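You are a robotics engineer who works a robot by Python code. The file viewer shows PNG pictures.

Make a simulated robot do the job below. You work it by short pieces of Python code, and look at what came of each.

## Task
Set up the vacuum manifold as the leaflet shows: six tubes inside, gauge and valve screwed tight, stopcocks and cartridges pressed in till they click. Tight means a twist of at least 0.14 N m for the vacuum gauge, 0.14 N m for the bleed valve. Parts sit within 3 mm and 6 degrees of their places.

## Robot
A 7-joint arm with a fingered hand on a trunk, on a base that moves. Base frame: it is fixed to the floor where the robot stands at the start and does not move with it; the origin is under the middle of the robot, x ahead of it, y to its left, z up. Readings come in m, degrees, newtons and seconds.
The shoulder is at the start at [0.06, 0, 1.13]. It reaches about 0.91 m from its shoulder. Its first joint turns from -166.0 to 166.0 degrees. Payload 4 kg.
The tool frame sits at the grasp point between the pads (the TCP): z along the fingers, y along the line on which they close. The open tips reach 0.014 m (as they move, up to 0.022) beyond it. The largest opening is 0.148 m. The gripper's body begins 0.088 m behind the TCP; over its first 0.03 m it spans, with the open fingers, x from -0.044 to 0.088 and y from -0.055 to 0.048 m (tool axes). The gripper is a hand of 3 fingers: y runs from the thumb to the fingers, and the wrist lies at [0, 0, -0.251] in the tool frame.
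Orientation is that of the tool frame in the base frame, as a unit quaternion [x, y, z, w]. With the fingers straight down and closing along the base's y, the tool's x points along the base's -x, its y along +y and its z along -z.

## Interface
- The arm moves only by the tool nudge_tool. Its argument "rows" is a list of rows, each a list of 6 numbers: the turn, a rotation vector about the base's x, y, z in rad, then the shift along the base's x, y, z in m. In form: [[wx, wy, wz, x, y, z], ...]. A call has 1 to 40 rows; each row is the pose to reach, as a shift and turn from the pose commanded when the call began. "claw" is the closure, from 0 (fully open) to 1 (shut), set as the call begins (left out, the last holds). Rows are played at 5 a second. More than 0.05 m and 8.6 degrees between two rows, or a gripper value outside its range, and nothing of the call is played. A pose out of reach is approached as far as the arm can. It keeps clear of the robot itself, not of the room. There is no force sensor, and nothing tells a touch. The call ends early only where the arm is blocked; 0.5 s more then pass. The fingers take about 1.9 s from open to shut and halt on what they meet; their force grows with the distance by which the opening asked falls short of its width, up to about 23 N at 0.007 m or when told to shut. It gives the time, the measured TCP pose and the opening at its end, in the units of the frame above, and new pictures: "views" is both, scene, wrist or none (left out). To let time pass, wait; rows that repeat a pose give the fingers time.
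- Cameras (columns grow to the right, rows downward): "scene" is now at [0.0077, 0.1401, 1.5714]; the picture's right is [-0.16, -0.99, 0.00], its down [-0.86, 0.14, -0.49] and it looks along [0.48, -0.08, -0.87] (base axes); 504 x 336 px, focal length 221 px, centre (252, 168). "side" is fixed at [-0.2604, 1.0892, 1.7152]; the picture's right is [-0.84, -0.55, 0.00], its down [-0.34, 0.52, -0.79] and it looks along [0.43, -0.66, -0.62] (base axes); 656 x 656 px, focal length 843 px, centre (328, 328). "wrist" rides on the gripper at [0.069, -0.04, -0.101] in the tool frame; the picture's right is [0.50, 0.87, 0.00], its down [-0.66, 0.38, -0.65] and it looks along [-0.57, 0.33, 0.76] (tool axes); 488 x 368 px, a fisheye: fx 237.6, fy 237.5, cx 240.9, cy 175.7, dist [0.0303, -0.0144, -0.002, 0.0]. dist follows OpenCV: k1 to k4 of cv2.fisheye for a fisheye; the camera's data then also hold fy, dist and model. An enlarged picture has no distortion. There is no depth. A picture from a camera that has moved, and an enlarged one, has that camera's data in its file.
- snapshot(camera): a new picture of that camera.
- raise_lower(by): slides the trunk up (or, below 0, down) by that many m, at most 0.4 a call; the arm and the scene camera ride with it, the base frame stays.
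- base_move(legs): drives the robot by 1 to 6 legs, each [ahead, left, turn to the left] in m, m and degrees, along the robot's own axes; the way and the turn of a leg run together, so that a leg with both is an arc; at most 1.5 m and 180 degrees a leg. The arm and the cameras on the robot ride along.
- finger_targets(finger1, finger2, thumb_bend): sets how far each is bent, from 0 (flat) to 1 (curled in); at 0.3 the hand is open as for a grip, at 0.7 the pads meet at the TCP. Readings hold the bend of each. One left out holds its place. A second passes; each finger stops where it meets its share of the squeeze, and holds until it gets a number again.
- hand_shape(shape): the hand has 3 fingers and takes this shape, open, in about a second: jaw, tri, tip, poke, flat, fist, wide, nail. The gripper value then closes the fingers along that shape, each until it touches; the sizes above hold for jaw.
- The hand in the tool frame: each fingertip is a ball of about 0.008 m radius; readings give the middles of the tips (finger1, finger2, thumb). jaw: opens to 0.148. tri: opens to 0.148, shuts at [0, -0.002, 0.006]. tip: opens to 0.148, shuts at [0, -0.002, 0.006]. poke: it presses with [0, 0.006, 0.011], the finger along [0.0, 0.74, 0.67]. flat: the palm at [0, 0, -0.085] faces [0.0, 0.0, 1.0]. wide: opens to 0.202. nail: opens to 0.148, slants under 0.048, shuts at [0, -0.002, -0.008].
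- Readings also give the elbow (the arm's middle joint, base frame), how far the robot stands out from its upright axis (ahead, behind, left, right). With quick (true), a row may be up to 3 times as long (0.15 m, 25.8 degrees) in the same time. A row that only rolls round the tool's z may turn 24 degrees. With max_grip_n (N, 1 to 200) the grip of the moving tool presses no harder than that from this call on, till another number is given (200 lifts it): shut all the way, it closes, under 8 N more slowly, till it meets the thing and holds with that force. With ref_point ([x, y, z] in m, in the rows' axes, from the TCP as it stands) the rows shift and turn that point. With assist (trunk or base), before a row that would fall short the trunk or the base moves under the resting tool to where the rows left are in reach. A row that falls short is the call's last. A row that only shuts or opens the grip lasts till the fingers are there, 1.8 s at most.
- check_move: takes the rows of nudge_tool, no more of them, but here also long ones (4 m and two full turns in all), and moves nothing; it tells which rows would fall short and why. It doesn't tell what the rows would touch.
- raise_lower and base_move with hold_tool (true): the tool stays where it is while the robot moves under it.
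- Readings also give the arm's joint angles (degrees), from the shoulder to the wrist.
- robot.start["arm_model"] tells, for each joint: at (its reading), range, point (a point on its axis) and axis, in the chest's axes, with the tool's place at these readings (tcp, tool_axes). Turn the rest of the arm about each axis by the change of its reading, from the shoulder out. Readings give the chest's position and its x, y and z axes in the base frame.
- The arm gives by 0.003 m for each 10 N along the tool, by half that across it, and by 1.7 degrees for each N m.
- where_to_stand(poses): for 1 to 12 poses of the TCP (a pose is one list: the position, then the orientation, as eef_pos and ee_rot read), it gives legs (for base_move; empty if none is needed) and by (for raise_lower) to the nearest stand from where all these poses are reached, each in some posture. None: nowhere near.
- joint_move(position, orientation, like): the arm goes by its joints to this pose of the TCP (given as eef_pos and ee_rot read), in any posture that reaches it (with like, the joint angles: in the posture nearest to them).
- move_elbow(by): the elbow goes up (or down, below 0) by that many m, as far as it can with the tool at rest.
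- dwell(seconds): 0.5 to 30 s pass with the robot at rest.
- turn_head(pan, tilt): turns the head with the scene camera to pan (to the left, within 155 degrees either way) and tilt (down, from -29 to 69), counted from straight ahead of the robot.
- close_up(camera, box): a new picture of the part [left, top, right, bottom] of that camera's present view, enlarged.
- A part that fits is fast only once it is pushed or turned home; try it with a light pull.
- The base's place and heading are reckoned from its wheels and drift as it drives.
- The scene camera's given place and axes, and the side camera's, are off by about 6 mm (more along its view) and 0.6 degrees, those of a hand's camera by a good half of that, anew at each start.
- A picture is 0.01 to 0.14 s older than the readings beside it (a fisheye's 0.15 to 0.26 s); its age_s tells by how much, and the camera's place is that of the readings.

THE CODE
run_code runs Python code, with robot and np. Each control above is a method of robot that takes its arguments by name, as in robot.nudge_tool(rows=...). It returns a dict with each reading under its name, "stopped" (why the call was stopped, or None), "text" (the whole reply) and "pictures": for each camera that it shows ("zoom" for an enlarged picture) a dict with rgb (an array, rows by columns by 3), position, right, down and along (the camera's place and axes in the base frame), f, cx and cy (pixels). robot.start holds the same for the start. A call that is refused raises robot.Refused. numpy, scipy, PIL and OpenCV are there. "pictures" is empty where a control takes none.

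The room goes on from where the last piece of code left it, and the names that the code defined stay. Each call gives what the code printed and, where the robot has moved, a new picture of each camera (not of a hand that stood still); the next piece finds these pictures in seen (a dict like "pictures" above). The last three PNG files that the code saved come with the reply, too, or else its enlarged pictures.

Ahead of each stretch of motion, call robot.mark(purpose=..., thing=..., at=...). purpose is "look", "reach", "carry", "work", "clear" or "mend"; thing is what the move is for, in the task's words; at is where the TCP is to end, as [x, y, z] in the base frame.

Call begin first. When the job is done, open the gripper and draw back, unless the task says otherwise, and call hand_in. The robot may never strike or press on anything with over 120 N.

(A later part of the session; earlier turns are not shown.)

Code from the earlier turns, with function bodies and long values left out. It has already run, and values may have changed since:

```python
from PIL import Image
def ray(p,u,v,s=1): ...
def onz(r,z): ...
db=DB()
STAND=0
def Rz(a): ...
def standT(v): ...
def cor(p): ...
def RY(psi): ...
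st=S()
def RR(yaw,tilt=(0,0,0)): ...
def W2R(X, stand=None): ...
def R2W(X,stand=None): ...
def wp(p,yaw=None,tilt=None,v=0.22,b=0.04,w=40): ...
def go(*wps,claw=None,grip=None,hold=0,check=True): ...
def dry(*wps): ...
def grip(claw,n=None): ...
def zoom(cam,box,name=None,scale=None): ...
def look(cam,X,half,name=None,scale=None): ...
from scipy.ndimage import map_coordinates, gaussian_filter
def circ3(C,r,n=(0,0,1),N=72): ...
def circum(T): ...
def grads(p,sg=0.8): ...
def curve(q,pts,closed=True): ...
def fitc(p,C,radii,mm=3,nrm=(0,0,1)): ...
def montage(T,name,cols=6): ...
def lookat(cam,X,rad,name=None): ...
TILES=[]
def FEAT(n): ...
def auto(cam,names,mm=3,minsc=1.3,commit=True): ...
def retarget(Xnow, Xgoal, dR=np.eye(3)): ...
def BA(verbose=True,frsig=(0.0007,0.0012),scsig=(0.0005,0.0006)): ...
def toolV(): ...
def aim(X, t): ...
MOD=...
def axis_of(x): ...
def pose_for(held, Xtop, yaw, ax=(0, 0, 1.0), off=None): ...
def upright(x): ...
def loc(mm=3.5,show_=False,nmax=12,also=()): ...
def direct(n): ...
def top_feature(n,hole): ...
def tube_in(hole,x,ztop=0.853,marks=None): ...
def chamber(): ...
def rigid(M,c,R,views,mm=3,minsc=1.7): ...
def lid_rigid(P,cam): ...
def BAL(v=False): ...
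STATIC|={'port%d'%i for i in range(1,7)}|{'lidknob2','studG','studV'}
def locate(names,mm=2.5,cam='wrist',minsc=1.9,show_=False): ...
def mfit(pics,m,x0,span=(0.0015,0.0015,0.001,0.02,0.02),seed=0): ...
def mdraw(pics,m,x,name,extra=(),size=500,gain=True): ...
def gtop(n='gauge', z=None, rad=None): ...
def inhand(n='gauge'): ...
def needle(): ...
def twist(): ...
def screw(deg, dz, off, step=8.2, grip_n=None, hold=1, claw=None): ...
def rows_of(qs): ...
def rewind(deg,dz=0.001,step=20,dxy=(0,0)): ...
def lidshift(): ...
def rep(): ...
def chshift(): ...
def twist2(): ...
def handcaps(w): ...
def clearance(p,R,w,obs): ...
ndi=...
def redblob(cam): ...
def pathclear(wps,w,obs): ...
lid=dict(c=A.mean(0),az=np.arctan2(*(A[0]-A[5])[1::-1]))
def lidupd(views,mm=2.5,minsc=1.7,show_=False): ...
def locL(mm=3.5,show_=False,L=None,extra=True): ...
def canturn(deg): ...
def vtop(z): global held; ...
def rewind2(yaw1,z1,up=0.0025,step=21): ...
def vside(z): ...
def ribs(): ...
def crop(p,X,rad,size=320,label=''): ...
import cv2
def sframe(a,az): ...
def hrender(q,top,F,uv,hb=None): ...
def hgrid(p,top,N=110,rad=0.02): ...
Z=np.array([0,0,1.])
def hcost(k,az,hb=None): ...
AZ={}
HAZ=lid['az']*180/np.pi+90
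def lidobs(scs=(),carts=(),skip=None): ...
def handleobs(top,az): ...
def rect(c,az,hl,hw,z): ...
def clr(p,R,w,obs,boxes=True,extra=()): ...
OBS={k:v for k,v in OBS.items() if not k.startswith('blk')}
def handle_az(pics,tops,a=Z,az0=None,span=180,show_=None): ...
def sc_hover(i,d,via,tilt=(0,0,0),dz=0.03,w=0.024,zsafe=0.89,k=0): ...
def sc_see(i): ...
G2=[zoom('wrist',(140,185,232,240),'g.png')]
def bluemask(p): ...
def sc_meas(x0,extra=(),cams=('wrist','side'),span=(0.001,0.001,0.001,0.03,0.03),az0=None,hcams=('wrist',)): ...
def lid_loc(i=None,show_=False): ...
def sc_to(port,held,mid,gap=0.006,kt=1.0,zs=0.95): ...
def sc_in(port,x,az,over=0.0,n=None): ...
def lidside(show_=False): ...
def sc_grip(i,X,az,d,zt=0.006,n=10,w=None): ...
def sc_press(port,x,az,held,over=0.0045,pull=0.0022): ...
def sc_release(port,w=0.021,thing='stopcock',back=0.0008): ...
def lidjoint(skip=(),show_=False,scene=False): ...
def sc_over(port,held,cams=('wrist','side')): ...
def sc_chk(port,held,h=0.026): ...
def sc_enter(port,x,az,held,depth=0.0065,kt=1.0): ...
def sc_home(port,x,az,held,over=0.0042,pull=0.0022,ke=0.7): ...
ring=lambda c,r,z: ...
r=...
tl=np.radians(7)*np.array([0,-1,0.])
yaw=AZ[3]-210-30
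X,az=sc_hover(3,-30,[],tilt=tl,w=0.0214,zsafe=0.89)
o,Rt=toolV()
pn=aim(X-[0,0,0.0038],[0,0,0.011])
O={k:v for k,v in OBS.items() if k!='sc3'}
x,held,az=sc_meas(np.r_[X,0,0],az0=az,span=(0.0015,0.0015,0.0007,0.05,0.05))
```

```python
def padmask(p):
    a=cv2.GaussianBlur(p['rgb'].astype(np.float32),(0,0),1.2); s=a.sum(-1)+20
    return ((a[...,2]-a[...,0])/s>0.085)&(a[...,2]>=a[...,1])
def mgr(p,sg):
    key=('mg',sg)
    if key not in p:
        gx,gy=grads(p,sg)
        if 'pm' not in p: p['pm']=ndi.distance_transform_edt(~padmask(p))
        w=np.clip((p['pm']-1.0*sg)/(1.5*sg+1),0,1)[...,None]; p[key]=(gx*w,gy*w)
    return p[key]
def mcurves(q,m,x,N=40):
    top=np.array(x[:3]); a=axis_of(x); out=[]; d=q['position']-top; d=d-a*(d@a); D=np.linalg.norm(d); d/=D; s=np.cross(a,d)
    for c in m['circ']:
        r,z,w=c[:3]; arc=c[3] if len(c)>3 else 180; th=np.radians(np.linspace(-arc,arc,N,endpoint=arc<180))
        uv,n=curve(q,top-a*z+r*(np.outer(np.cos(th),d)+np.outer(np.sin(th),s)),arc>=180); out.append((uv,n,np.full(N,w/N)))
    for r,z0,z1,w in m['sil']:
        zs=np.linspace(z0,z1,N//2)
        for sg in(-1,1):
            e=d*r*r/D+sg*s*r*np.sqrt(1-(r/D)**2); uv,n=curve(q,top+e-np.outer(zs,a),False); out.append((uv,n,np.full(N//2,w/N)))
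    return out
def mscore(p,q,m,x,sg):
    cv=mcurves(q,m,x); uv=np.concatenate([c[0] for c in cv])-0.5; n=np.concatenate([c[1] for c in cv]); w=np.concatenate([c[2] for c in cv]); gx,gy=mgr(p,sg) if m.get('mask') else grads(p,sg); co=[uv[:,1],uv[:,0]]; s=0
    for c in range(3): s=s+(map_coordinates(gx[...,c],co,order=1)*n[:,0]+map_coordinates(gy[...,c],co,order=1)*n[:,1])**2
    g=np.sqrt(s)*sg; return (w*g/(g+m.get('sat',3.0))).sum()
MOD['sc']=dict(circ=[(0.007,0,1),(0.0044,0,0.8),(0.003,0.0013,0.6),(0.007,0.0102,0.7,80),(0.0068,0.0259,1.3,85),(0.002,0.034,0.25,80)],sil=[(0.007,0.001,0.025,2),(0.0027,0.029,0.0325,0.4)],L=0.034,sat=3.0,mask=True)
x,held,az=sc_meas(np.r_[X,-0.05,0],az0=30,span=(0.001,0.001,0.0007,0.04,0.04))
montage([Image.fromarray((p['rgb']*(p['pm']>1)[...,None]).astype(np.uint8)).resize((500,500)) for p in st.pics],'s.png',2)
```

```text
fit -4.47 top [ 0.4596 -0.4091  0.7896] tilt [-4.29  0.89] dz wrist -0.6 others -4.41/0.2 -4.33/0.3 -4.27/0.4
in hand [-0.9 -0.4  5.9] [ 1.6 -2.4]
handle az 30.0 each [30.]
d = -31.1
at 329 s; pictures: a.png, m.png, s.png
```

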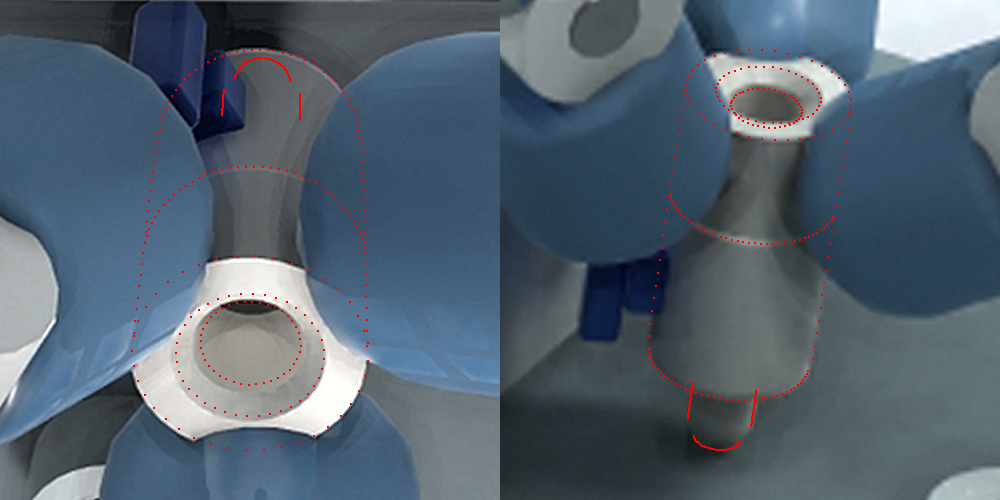

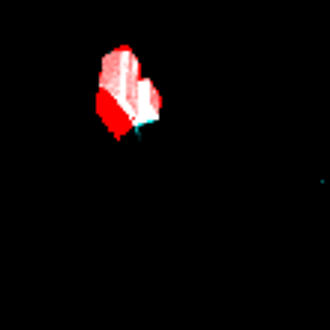

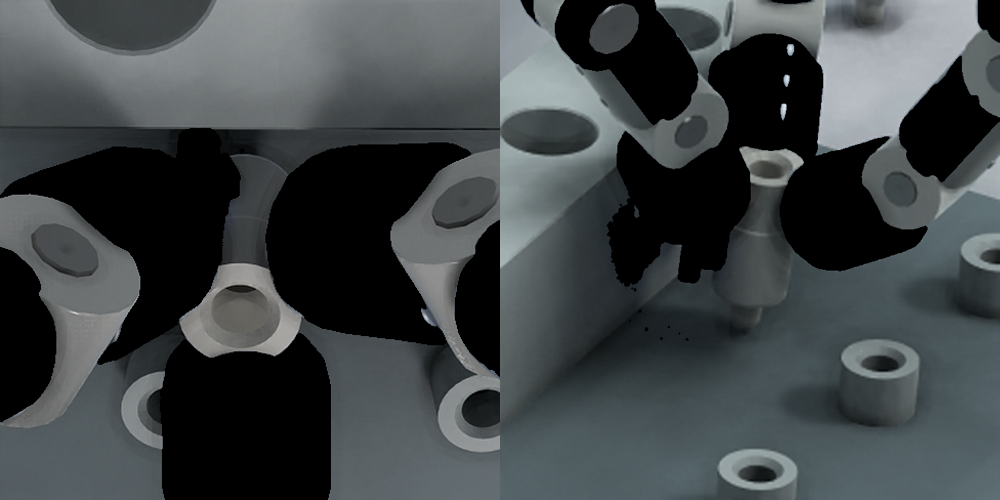

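```python
def hmasks(p):
    a=cv2.GaussianBlur(p['rgb'].astype(np.float32),(0,0),0.8); br=a[...,2]-a[...,0]; b=np.clip((br/(a.sum(-1)+20)-0.085)/0.08,0,1); k=np.clip(((a[...,2]-a[...,1])/np.maximum(br,4)-0.56)/0.1,0,1)
    pad=ndi.binary_opening((b>0.3)&(k<0.3),iterations=3); return b*k,1-ndi.binary_dilation(pad,iterations=2)
def handle_az(pics,tops,a=Z,az0=None,span=180,show_=None):
    Gs=[]
    for p,t in zip(pics,tops):
        q,uv,_=hgrid(p,t); m,w=hmasks(p); co=[uv[:,1]-.5,uv[:,0]-.5]; Gs.append((t,q,uv,map_coordinates(m,co,order=1),map_coordinates(w.astype(float),co,order=1)))
    def c(az,g): return (np.abs(hrender(g[1],g[0],sframe(a,az),g[2])-g[3])*g[4]).sum()
    A=(0 if az0 is None else az0)+np.arange(-span,span,2.); az=A[int(np.argmin([sum(c(t,g) for g in Gs) for t in A]))]
    A=az+np.arange(-6,6.01,0.25); C=np.array([[c(t,g) for t in A] for g in Gs]); az=A[C.sum(0).argmin()]; print('handle az %.1f'%az,'each',A[C.argmin(1)].round(1))
    if show_: montage([Image.fromarray((np.stack([hrender(g[1],g[0],sframe(a,az),g[2])*(0.3+0.7*g[4]),g[3],np.maximum(g[3],0.4*(1-g[4]))],-1).reshape(110,110,3)*255).astype(np.uint8)).resize((330,330)) for g in Gs],show_,3)
    return az
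az=handle_az(st.pics,[x[:3],x[:3]],axis_of(x),30,30,'m.png'); held['daz']=az-st.yaw
pn_,y_,tl_=pose_for(held,db.P['portB3']+[0,0,0.026],HAZ-held['daz']); print(y_,np.degrees(tl_),[clr(R2W(pn_)-[0,0,dz],RR(y_,tl_),w,lidobs([4,5,6],skip=3)) for w,dz in ((0.009,0.002),(0.02,0))])
p=st.p
x,held,az=sc_to(3,held,[wp([p[0]-0.004,p[1],0.85],v=0.1,b=0.02),wp([p[0]-0.015,p[1]+0.12,0.958],-230,[0,0,0],b=0.06)],kt=0.9,zs=0.958)
```

```text
handle az 29.5 each [29.8 24.8]
-253.48796425323036 [-0.8794 -2.7989  0.    ] [(np.float64(0.004335617327402475), 'gauge'), (np.float64(0.0042149983292392185), 'gauge')]
t 332.1 pos [0.4087, -0.0408, 0.9251] err mm [0.7 0.4 0.4] rot err [0.22 0.23 0.19] w 0.0109 J [-67.4, 26.4, -57.3, 136.4, 40.8, 33.1, 140.7] elb [0.19 0.02 1.42] chz 1.1289  
lid [0.4183 0.0015 0.8786] az -102.78 dz mm -0.13 tilt [-0.  0.] | wrist [ 1.1 -0.   0.3] [ 0.02 -0.01  0.01] | wrp1:0.0 wrp2:0.2 wrsc5:0.2 wrkb1:0.3 wrgre1:0.4 sip1:0.3 sip3:0.1 siK:0.9 siscT4:0.4 siscT5:0.2 siscT6:0.0
fit -5.31 top [ 0.4097 -0.0373  0.9187] tilt [-2.39 -0.93] dz wrist 0.1 others -5.29/0.1 -5.29/0.2 -5.23/0.8
in hand [-0.9 -0.7  5.8] [1.4 0.5]
handle az -13.5 each [-13.5]
d = -29.9
tip-port [1.68 0.64 6.11] top-port [ 0.26  0.09 40.07] handle err -0.7
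at 332 s; pictures: scene, wrist, side, a.png, m.png
```

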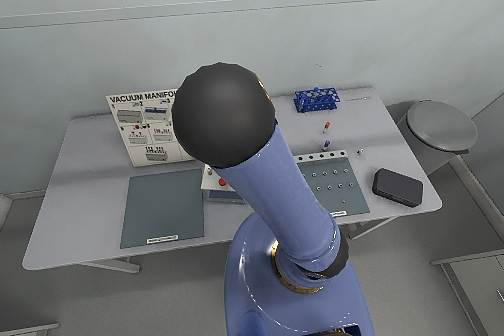

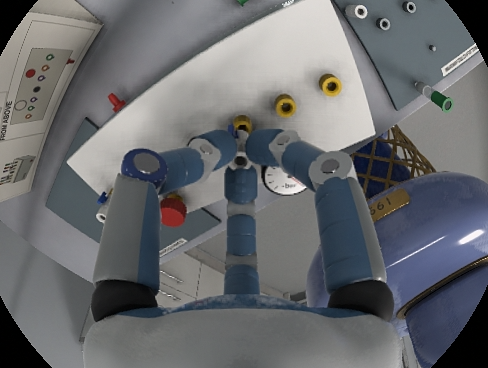

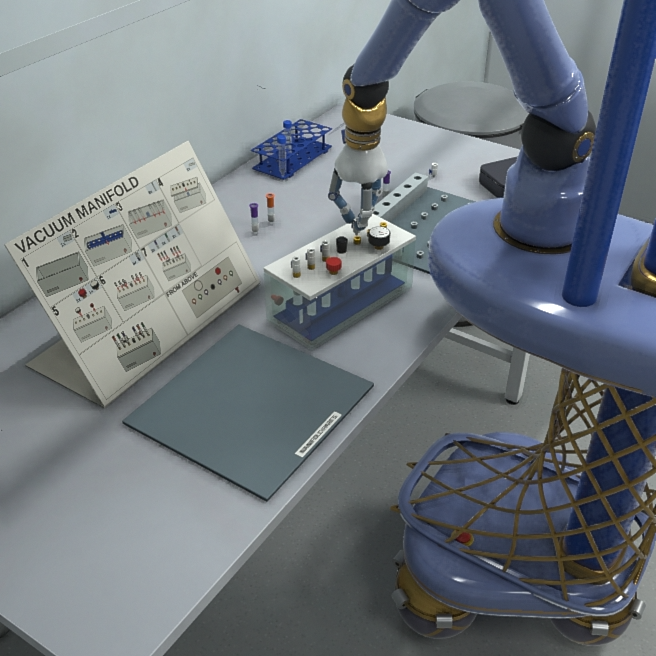

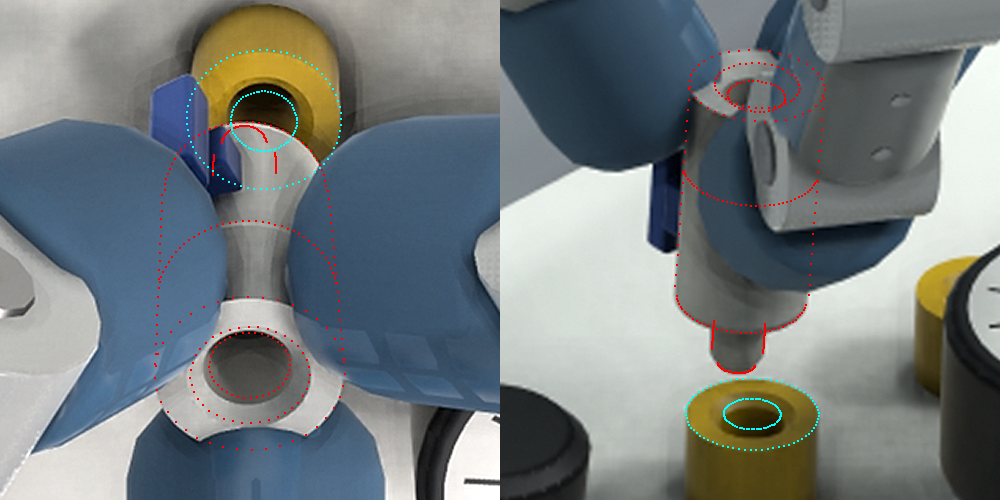

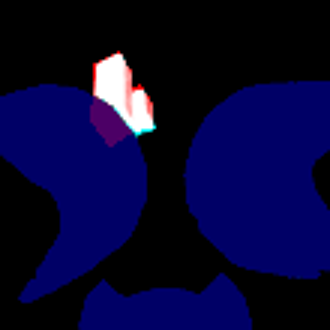

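```python
x,held,az=sc_enter(3,x,az,held,kt=0.9)
```

```text
corr [-0.2 -0.  -4.6] 0.7 [-1.6 -0.4  0. ]
t 333.6 pos [0.408, -0.041, 0.9131] err mm [0.1 0.2 0.9] rot err [-0.01  0.13 -0.13] w 0.0109 J [-64.9, 29.7, -54.6, 134.9, 42.1, 34.4, 139.7] elb [0.21 0.03 1.41] chz 1.1289  
lid [0.4182 0.0016 0.8786] az -102.78 dz mm -0.07 tilt [-0.  0.] | wrist [ 0.5 -0.5  0.4] [ 0.01 -0.01 -0.02] | wrp1:0.2 wrp2:0.4 wrscT6:0.1 wrsc5:0.2 wrkb1:0.2 wrgre1:0.4 sip1:0.3 siK:1.0 siscT4:0.4 siscT5:0.3 siscT6:0.1
fit -4.65 top [ 0.4084 -0.0367  0.9045] tilt [-2.46  1.6 ] dz wrist -0.5 others -4.63/0.2 -4.51/1.3 -4.29/0.5
in hand [-1.8  0.2  7.1] [-0.7  2. ]
handle az -11.5 each [-11.5]
d = -31.1
tip-port [ 0.53 -0.23 -8.05] top-port [-0.93  0.72 25.9 ] handle err 1.3
at 334 s; pictures: scene, wrist, side, a.png, m.png
```

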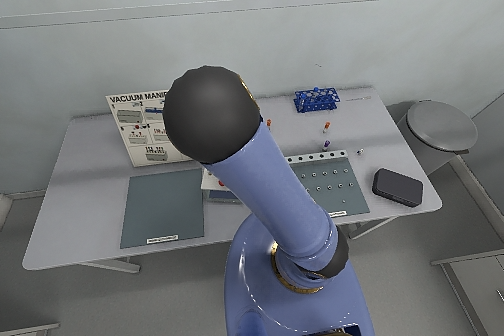

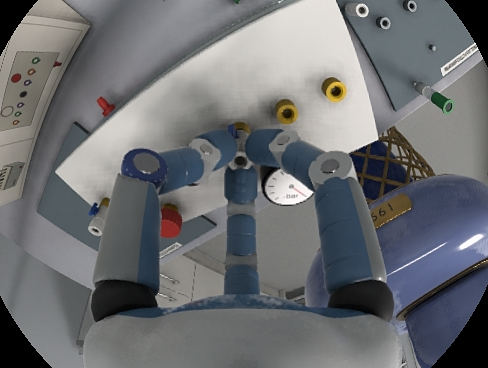

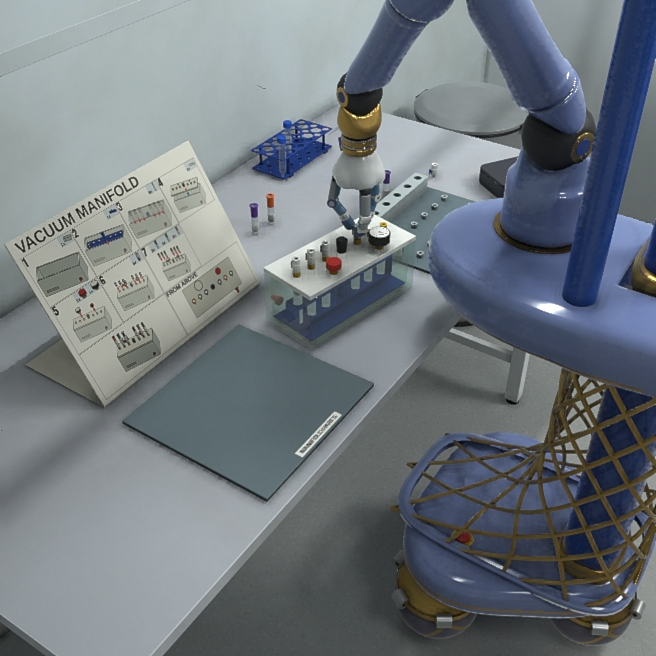

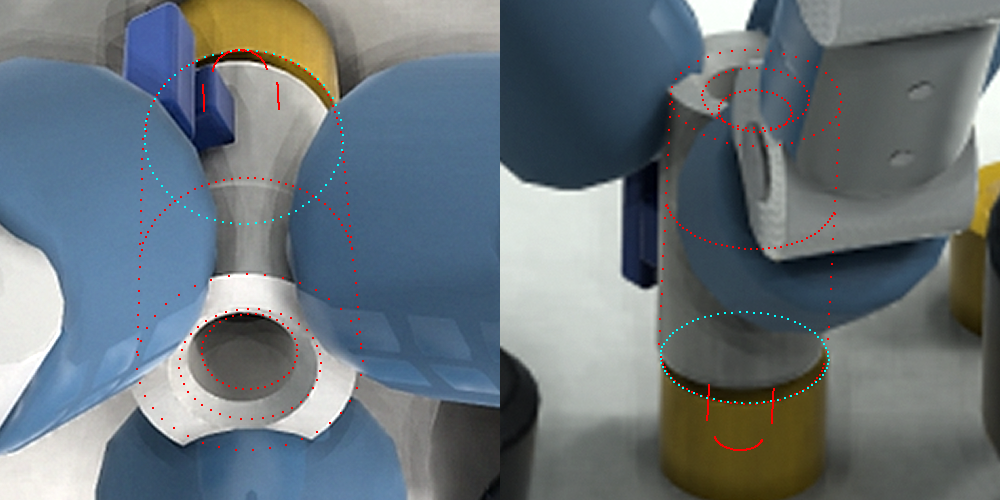

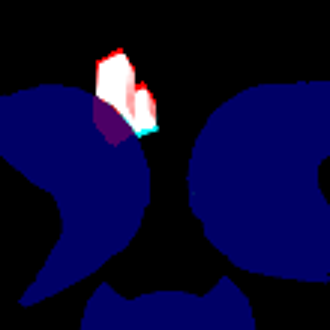

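```python
x=np.r_[db.P['portB3']+[-0.0002,0.0002,0.0274],0,0]; held['top']=np.array([-0.0009,-0.0007,0.0058])
x,held,az=sc_home(3,x,az-0.5,held,over=0.006,pull=0.0026)
```

```text
t 335.0 pos [0.4084, -0.04, 0.9087] err mm [0.4 1.3 3.9] rot err [ 0.04 -0.19 -0.29] w 0.0109 J [-63.9, 30.0, -53.6, 135.1, 43.2, 33.5, 138.8] elb [0.21 0.03 1.41] chz 1.1291  
give under the press mm [0.4 1.3 3.9]
t 336.5 pos [0.4076, -0.0397, 0.9132] err mm [-0.4  1.6 -0.2] rot err [ 0.15  0.16 -0.13] w 0.0108 J [-65.1, 29.5, -54.8, 135.0, 41.9, 34.4, 139.9] elb [0.2  0.03 1.41] chz 1.1289  
lid [0.4177 0.0017 0.8787] az -102.59 dz mm -0.05 tilt [ 0.01 -0.  ] | wrist [ 0.7 -0.5  0.3] [ 0.02 -0.02  0.  ] | wrp1:0.4 wrp2:0.6 wrscT6:0.2 wrkb1:0.2 wrgre1:0.4 sip1:0.5 siK:0.6 siscT4:0.2 siscT5:0.3 siscT6:0.2
fit -5.16 top [ 0.4085 -0.0372  0.9045] tilt [-1.11  0.  ] dz wrist -0.5 others -5.15/0.1 -5.13/0.1 -5.12/0.1
in hand [-1.1 -0.3  7.9] [1.3 1.2]
handle az -16.1 each [-16.1]
d = -26.5
top-port [-0.51  0.13 25.87] handle err -3.5 tool z: seen 0.9124 read 0.9132 cmd 0.9134 (array([-0.0002, -0.0005]), np.float64(0.013235193182790143))
at 337 s; pictures: scene, wrist, side, a.png, m.png, s.png
```

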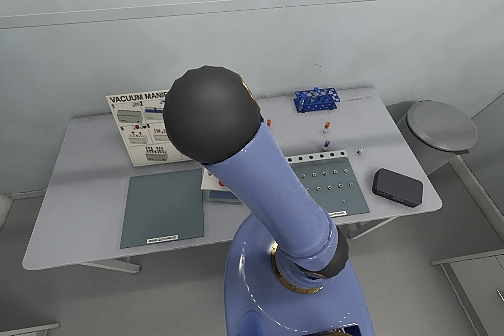

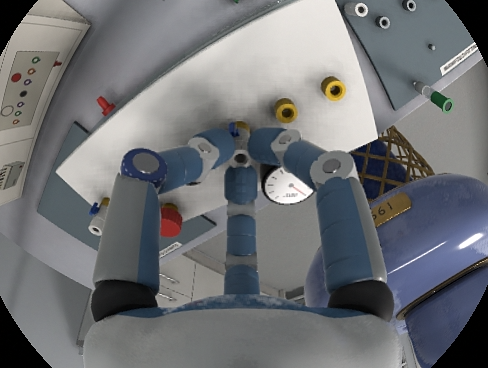

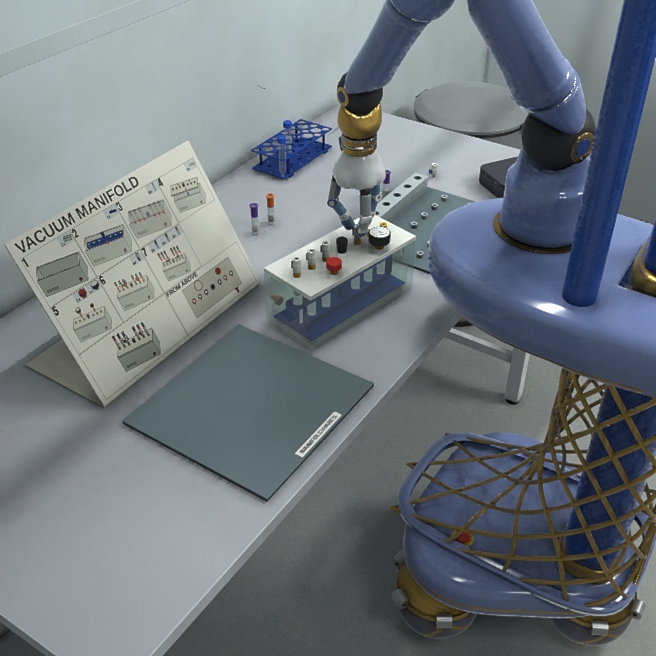

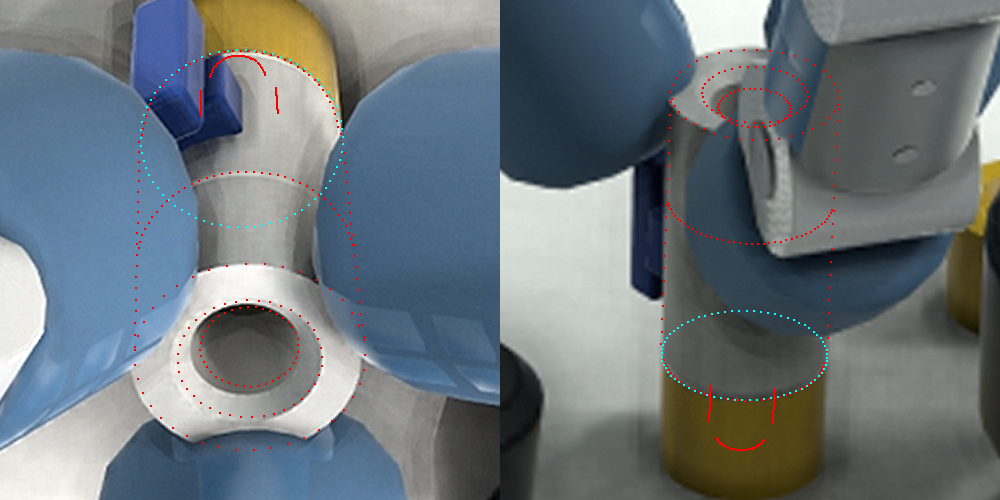

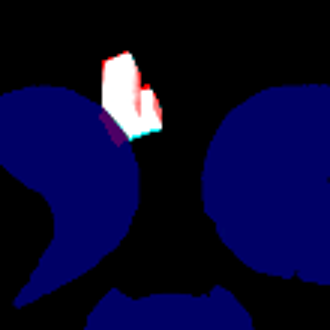

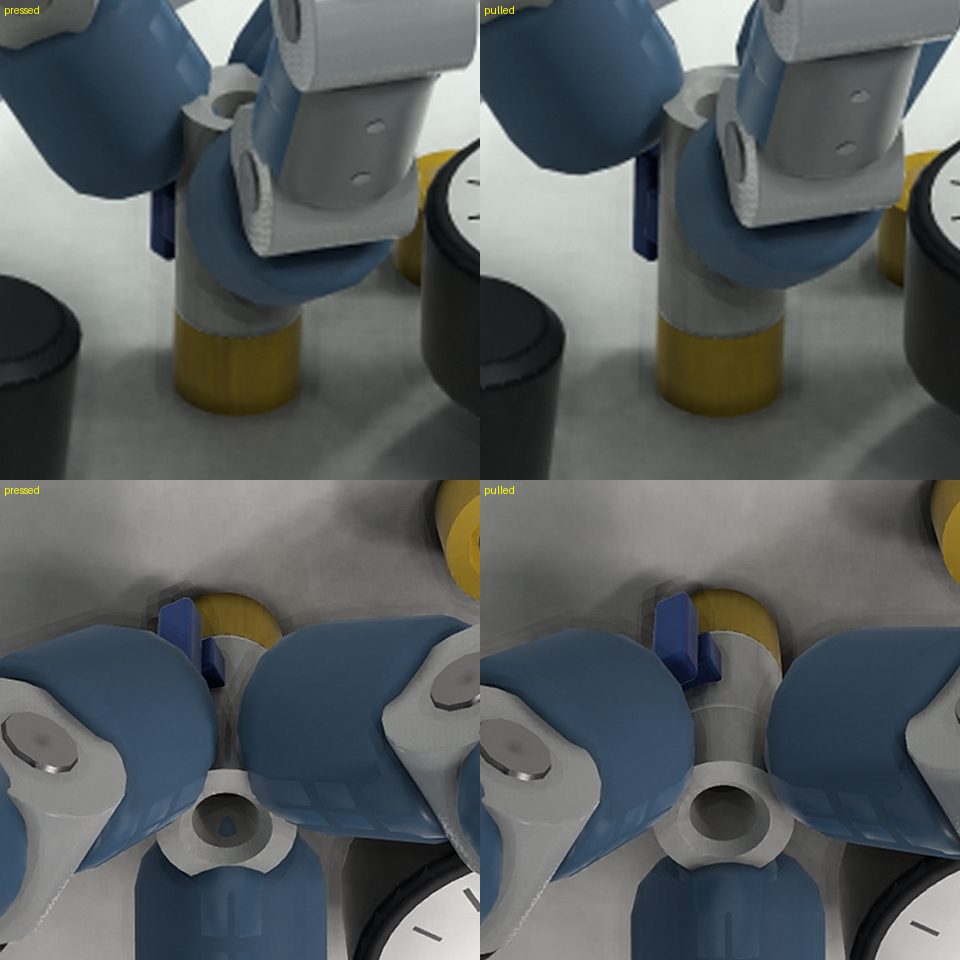

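```python
def seated(ports,cams=('side',)):
    T=[]
    for i in ports:
        X=db.P['scT%d'%i]; P=[look(c,X-[0,0,0.015],20 if c=='side' else 42) for c in cams]; tops=[]
        for p in P: uv,sc=fitc(p,X,FEAT('sc1'),1.5); tops.append(onz(ray(cor(p),*uv),X[2]) if sc>1.6 else X)
        print(i,((tops[0]-X)*1000).round(1),end=' '); handle_az(P,tops,Z,np.degrees(lid['az'])+90,16); T+=[crop(p,X-[0,0,0.017],0.026,330,str(i)) for p in P]
    montage(T,'s.png',max(3,len(T)//2))
for w in (0.009,0.021):
  print(w,[(d,round(c[0]*1000,1),c[1]) for d in (48,52,56,60,64) for c in [clr(db.P['portB2']+[0,0,0.026+(0.0065 if w<0.01 else 0.0095)],RY(HAZ-210+d),w,lidobs([3,4,5,6],skip=2))]])
up=sc_release(3,back=0.0); p=st.p
X,az=sc_hover(5,55,[up,wp([0.40,-0.19,0.945],-257,[0,0,0],b=0.04)],w=0.021,zsafe=0.90,k=-1)
lidjoint(); seated([3,4,5,6])
```

```text
0.009 [(48, np.float64(-2.0), 'p3'), (52, np.float64(-0.7), 'p3'), (56, np.float64(0.7), 'p3'), (60, np.float64(-0.4), 'gauge'), (64, np.float64(-1.4), 'gauge')]
0.021 [(48, np.float64(-2.4), 'p3'), (52, np.float64(-1.1), 'p3'), (56, np.float64(0.1), 'gauge'), (60, np.float64(-1.1), 'gauge'), (64, np.float64(-2.2), 'gauge')]
t 337.7 pos [0.4072, -0.0414, 0.9132] err mm [-0.8 -0.1 -0.2] rot err [ 0.25  0.09 -0.13] w 0.0194 J [-65.2, 29.4, -54.9, 135.0, 41.8, 34.5, 140.0] elb [0.2  0.03 1.41] chz 1.1289  
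t 340.4 pos [0.3963, -0.1894, 0.8188] err mm [-1.4 -0.6  0.2] rot err [0.22 0.27 0.27] w 0.0197 J [-16.5, 39.8, -30.8, 137.1, 69.4, 20.8, 91.4] elb [ 0.34 -0.08  1.37] chz 1.1288  
locate [ 0.75 -0.55  0.48] [ 0.    0.04 -0.05] ka1:0.2 ka2:0.5 kb2:0.2 kb3:0.5 kb4:0.4 rejected []
BA rms 0.41 n 812 big: []
stand 1 [-0.6  0.4] 0.12; stand 2 [-0.3  0.7] 0.23; stand 3 [ 0.8 -2.6] 0.43; stand 4 [ 0.1 -1.8] 0.59; frame off [ 0.2 -0.5  0.5] [ 0.    0.02 -0.04]
sc5 direct-map [-0.3  0.3  0. ] score 1.9
in tool [ 0.4 -1.6 29.3]
handle az -103.0 each [-103.]
drop ('wrist', 'scT6')
lid [0.4178 0.0016 0.8788] az -102.60 dz mm 0.06 tilt [-0.02  0.01] | wrist [ 0.1 -0.6  0.5] [-0.03  0.02 -0.01] | wrscT4:0.1 wrscT5:0.2 wrsc5:1.7 wrkb1:1.7 wrka1:0.3 wrkb2:0.2 wrka2:0.4 wrkb3:0.3 wrkb4:0.6 sip1:0.2 siK:1.0 siscT3:0.6 siscT4:0.3 siscT5:0.2 siscT6:0.3
3 [-0.  -0.1  0. ] handle az -18.1 each [-18.1]
4 [-0. -0.  0.] handle az -14.4 each [-14.4]
5 [0. 0. 0.] handle az -13.4 each [-13.4]
6 [-0.  0.  0.] handle az -12.6 each [-12.6]
at 340 s; pictures: scene, wrist, side, m.png, a.png, s.png
```

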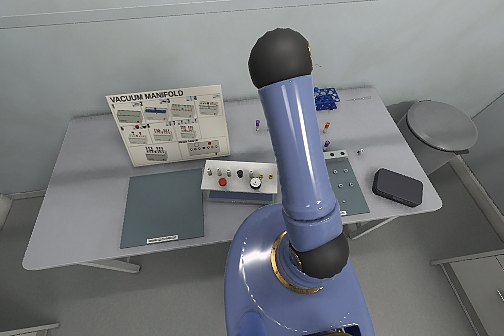

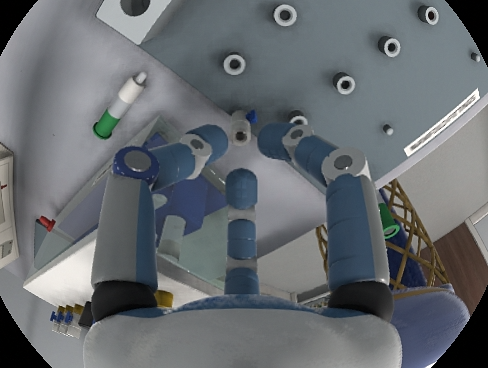

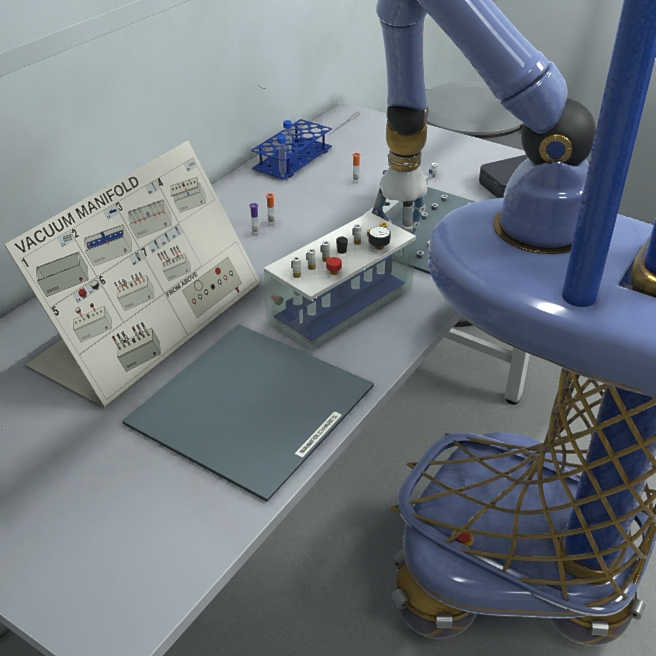

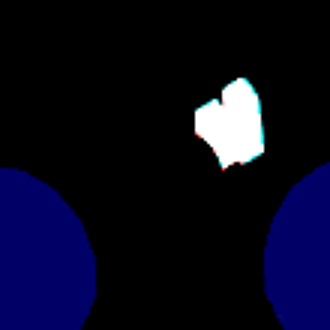

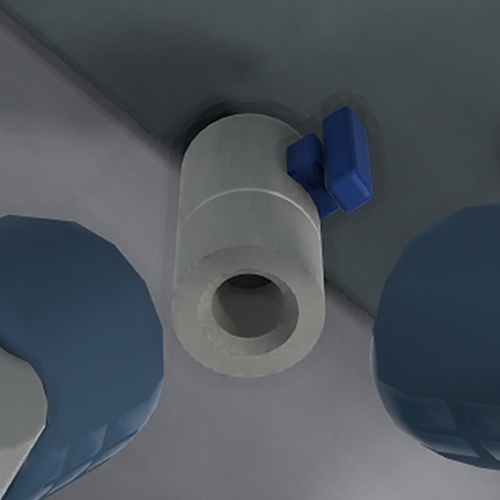

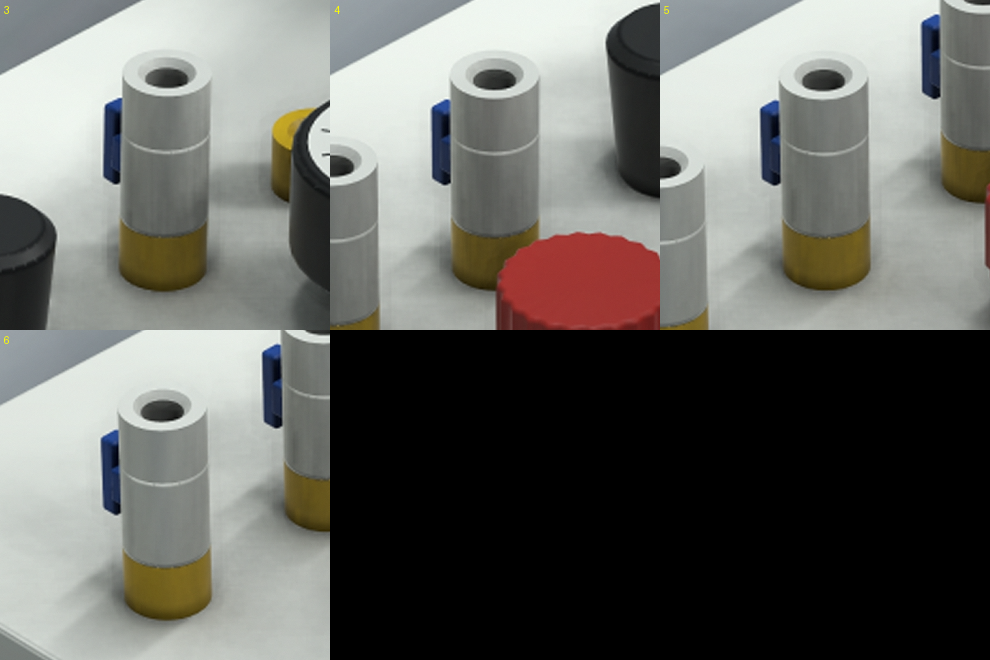

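```python
G2.append(zoom('wrist',(85,60,165,145)))
x,held,az=sc_grip(5,X,az,None,zt=0.0083,w=0.025,n=9)
```

```text
to [  1.5   0.1 -21.1] 0.0
t 341.4 pos [0.3983, -0.1867, 0.7979] err mm [-0.9  2.   0.3] rot err [0.22 0.27 0.27] w 0.0234 J [-12.3, 43.1, -25.8, 135.6, 75.7, 18.2, 85.5] elb [ 0.35 -0.09  1.35] chz 1.1288  
t 342.7 pos [0.3983, -0.1877, 0.7974] err mm [-0.9  1.  -0.2] rot err [0.22 0.27 0.18] w 0.0107 J [-12.3, 43.0, -25.9, 135.6, 75.7, 18.2, 85.5] elb [ 0.35 -0.09  1.35] chz 1.1288  
(array([ 0.0001, -0.001 ]), np.float64(0.012156870012149093))
locate [-0.01 -0.28 -0.24] [-0.01 -0.    0.01] ka1:0.1 ka2:0.1 kb2:0.1 kb3:0.3 gre1:0.2 rejected []
fit -4.35 top [ 0.4009 -0.1837  0.7906] tilt [-0.53  3.53] dz wrist -2.2 others -4.25/1.5 -4.20/1.6 -4.16/2.2
in hand [-1.9  0.   6.8] [-4. -0.]
handle az -103.5 each [-103.5]
d = 55.1
at 343 s; pictures: scene, wrist, side, a.png, m.png
```

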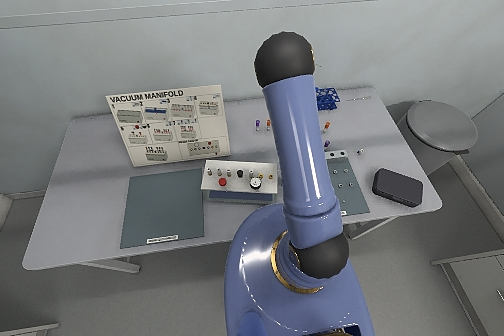

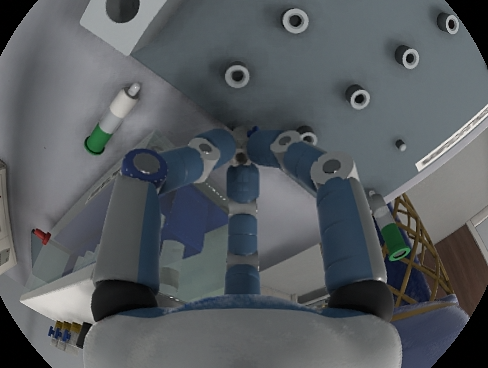

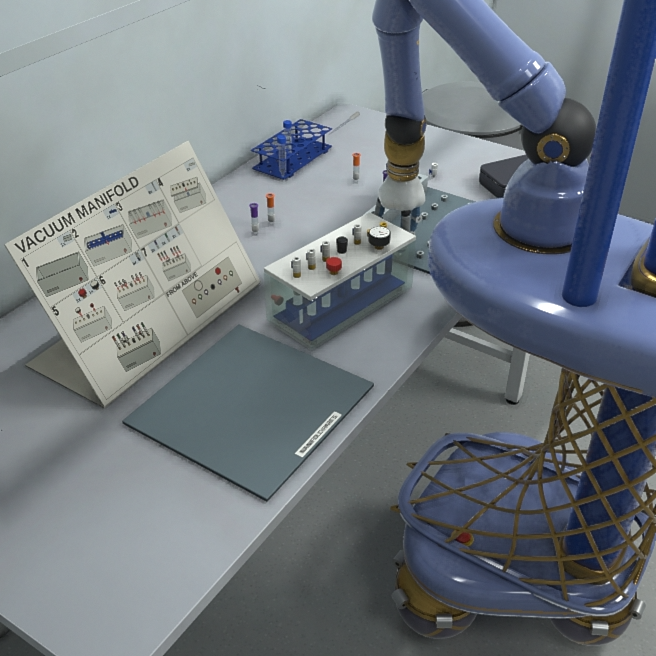

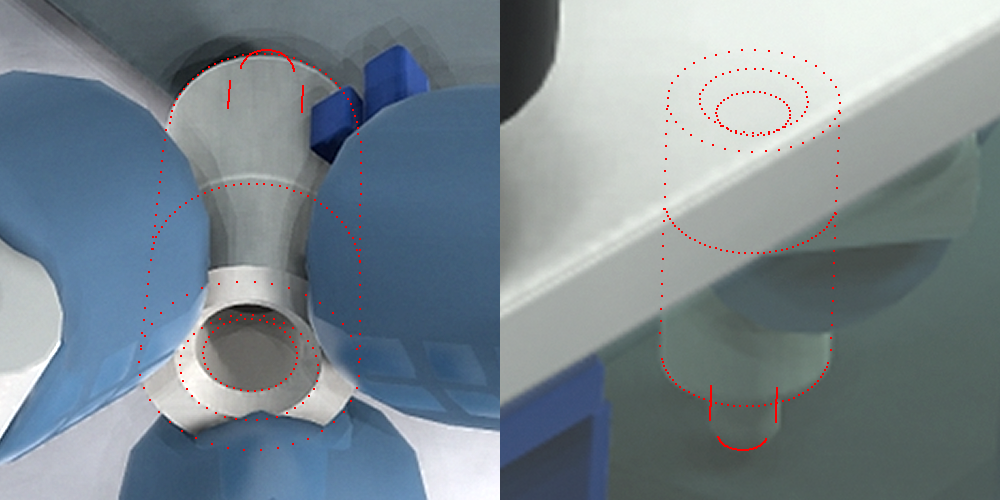

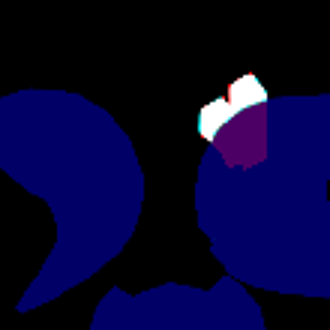

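```python
x,held,az=sc_meas(np.r_[X,0,0],az0=az,span=(0.001,0.001,0.0001,0.03,0.03),cams=('wrist',))
p=st.p; held['top'][2]=min(held['top'][2],0.0078)
x,held,az=sc_to(2,held,[wp([p[0],p[1]-0.003,0.90],v=0.12,b=0.02),wp([p[0],p[1]+0.02,0.962],-225,b=0.03)],kt=0.6,zs=0.958,gap=0.007)
```

```text
fit -2.33 top [ 0.4011 -0.1843  0.7888] tilt [0.26 1.18] dz wrist -0.9 others -2.27/0.1 -2.26/0.2 -2.20/0.4
in hand [-1.3 -0.   8.6] [-1.5 -0.3]
handle az -104.5 each [-104.5]
d = 56.1
t 347.0 pos [0.4007, -0.0727, 0.9282] err mm [-1.2  0.9  0.6] rot err [-0.12  0.33 -0.38] w 0.0108 J [-43.8, 18.7, -37.3, 136.2, 21.7, 31.9, 65.5] elb [ 0.21 -0.05  1.44] chz 1.1288  
lid [0.4177 0.0018 0.8789] az -102.58 dz mm 0.20 tilt [-0.01 -0.  ] | wrist [0.8 0.2 1. ] [-0.02  0.02 -0.  ] | wrp2:1.1 wrK:0.8 wrscT3:1.2 wrblk1:0.4 wrka2:1.2 wrblk2:0.3 wrblk3:0.4 wrblk4:0.3 wrpur2:0.6 wrblk5:0.2 wrblk6:0.2 sip1:0.7 siK:0.8 siscT3:0.5 siscT4:0.4 siscT5:0.1 siscT6:0.1
fit -5.52 top [ 0.4012 -0.0701  0.9203] tilt [-0.98  0.55] dz wrist 0.3 others -5.51/0.0 -5.50/0.5 -5.50/0.1
in hand [-0.7 -1.5  7.5] [-2.1 -0.9]
handle az -13.1 each [-13.1]
d = 56.6
tip-port [0.45 0.94 7.4 ] top-port [-0.13  1.26 41.39] handle err -0.5
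at 347 s; pictures: scene, wrist, side, a.png, m.png
```

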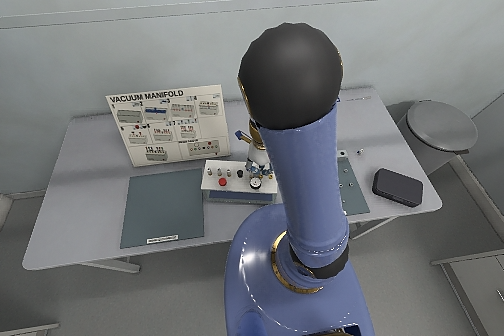

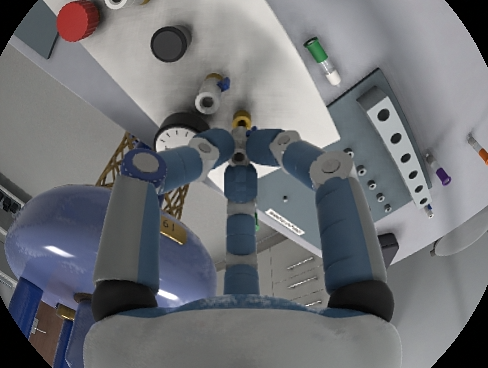

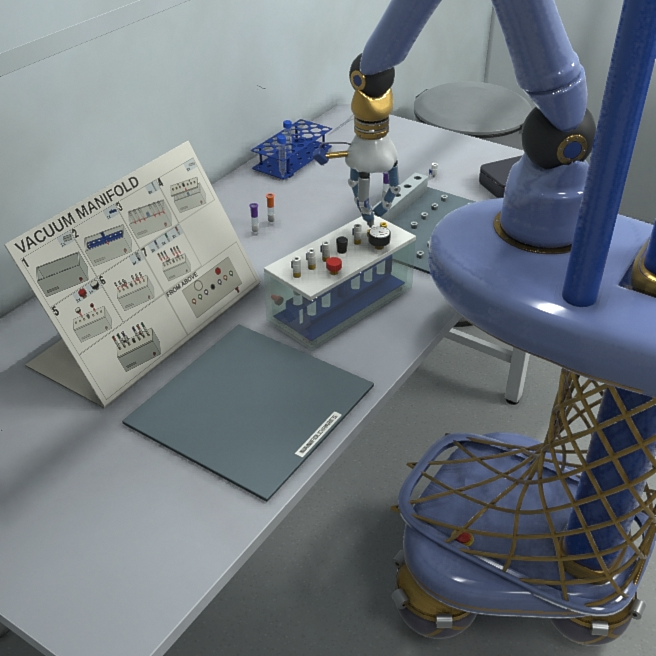

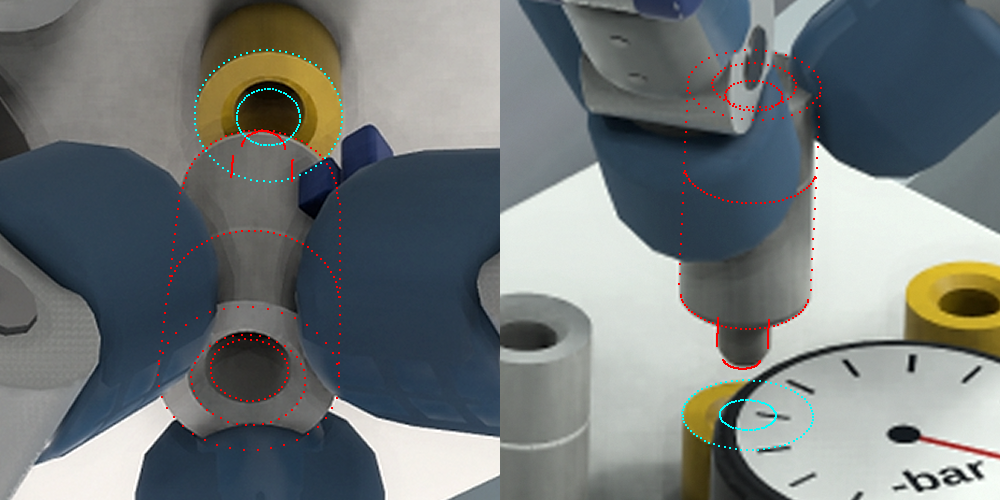

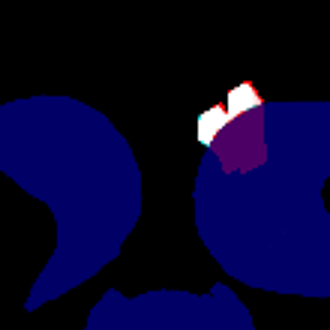

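```python
def handle_of(i,cams=('wrist',)):
    X=db.P['scT%d'%i]; P=[lookat(c,X-[0,0,0.013],0.026) for c in cams]; tops=[]
    for p in P: uv,sc=fitc(p,X,FEAT('sc1'),1.5); tops.append(onz(ray(cor(p),*uv),X[2]) if sc>1.6 else X)
    az=handle_az(P,tops,Z,np.degrees(lid['az'])+90,16,'m.png'); print('port',i,'top off',[((t-X)*1000).round(1).tolist() for t in tops],'handle err %.1f'%(az-np.degrees(lid['az'])-90)); return P
Pq=handle_of(3,('wrist','side','scene')); crop(Pq[0],db.P['scT3']-[0,0,0.013],0.026,600).save('a.png')
HAZ=np.degrees(lid['az'])+90
for kt in (0,0.5,1):
  h2=dict(top=held['top'],ax=held['ax']*kt+np.array([0,0,-(1-kt)])); h2['ax']/=np.linalg.norm(h2['ax'])
  pn_,y_,tl_=pose_for(h2,db.P['portB2']+[0,0,0.026],HAZ-held['daz']-0.6); Rw=standT(db.stand[STAND])[0]@RR(y_,tl_); O=lidobs([3,4,5,6],skip=2)
  print(kt,[(n,[round(clr(R2W(pn_)-[0,0,dz],Rw,w,{n:O[n]},False)[0]*1000,1) for w,dz in ((0.010,0.001),(0.019,-0.002))]) for n in ('p3','gauge')])
```

```text
handle az -19.1 each [-18.3 -20.6 -24.6]
port 3 top off [[-0.1, -0.1, 0.0], [0.1, -0.1, 0.0], [0.0, 0.0, 0.0]] handle err -6.5
0 [('p3', [np.float64(0.9), np.float64(1.0)]), ('gauge', [np.float64(1.5), np.float64(1.5)])]
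0.5 [('p3', [np.float64(0.9), np.float64(1.1)]), ('gauge', [np.float64(1.6), np.float64(1.5)])]
1 [('p3', [np.float64(0.9), np.float64(1.1)]), ('gauge', [np.float64(1.7), np.float64(1.5)])]
at 347 s; pictures: m.png, a.png
```

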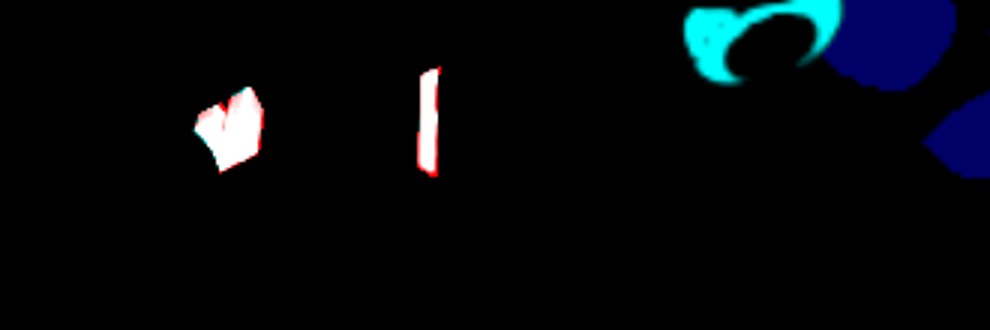

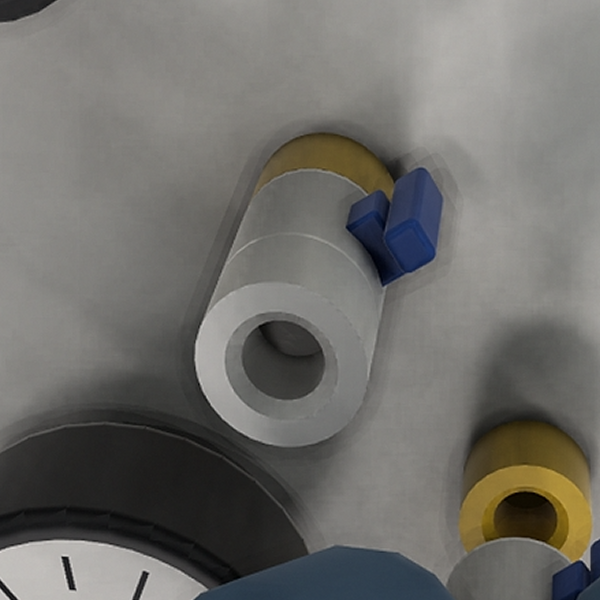

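```python
def sc_enter(port,x,az,held,depth=0.0058,kt=1.0,n=18,cams=('wrist','side')):
    P=db.P['portB%d'%port]; e=(az-np.degrees(lid['az'])-90+180)%360-180; tip=x[:3]-axis_of(x)*0.034; xx=x.copy(); xx[3:5]*=kt
    pn,y,tl=retarget(tip,P+[0,0,0.0015],Rz(np.radians(-e))@upright(xx)); print('corr',((pn-st.p)*1000).round(1),round(y-st.yaw,1),np.degrees(tl).round(1))
    go(wp(pn,y,tl,v=0.02,w=6,b=0.0005),wp(pn-[0,0,0.0015+depth*0.6],v=0.015))
    go(wp(pn-[0,0,0.0015+depth],v=0.01),hold=2,claw=1.0,grip=n)
    lidjoint(skip=['portB%d'%port]); P=db.P['portB%d'%port]; o,Rt=toolV()
    x,h,az=sc_meas(np.r_[o+Rt@held['top'],(Rt@held['ax'])[:2]*0.5],[circ3(P,0.007)],az0=st.yaw+held['daz'],span=(0.0008,0.0008,0.0007,0.02,0.02),cams=cams)
    print('tip-port',((x[:3]-axis_of(x)*0.034-P)*1000).round(2),'top-port',((x[:3]-P)*1000).round(2),'handle err %.1f'%((az-np.degrees(lid['az'])-90+180)%360-180)); return x,h,az
x,held,az=sc_enter(2,x,az,held,kt=0.8)
```

```text
corr [ 0.1 -1.3 -5.9] 0.5 [ 0.4  1.7 -0. ]
t 348.1 pos [0.4011, -0.0743, 0.9166] err mm [-1.   0.6 -0.1] rot err [ 0.08 -0.03  0.01] w 0.0106 J [-40.9, 20.5, -34.8, 136.3, 24.6, 30.6, 61.5] elb [ 0.23 -0.04  1.43] chz 1.1288  
t 349.0 pos [0.4008, -0.0728, 0.9143] err mm [-1.3  2.1 -0.1] rot err [ 0.08 -0.03  0.01] w 0.0102 J [-40.6, 20.9, -34.5, 136.3, 25.0, 30.3, 61.1] elb [ 0.23 -0.04  1.43] chz 1.1288  
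lid [0.4178 0.0016 0.8787] az -102.57 dz mm 0.02 tilt [0.01 0.02] | wrist [1.5 0.4 0.7] [ 0.05 -0.   -0.03] | wrp1:0.3 wrK:0.0 wrscT3:0.3 wrblk1:0.2 wrblk2:0.1 wrblk3:0.2 wrka4:0.1 wrblk4:0.4 wrpur2:0.6 wrblk5:0.3 wrka6:0.3 siK:0.8 siscT3:0.6 siscT4:0.4 siscT5:0.1 siscT6:0.1
fit -4.36 top [ 0.4016 -0.0709  0.9058] tilt [-1.52  0.39] dz wrist -0.1 others -4.34/0.9 -4.33/1.1 -4.33/1.2
in hand [-0.5 -1.5  8.1] [-2.9 -1.5]
handle az -14.1 each [-14.1]
d = 58.1
tip-port [ 1.    0.43 -6.93] top-port [ 0.1   0.66 27.06] handle err -1.5
at 349 s; pictures: scene, wrist, side, a.png, m.png
```

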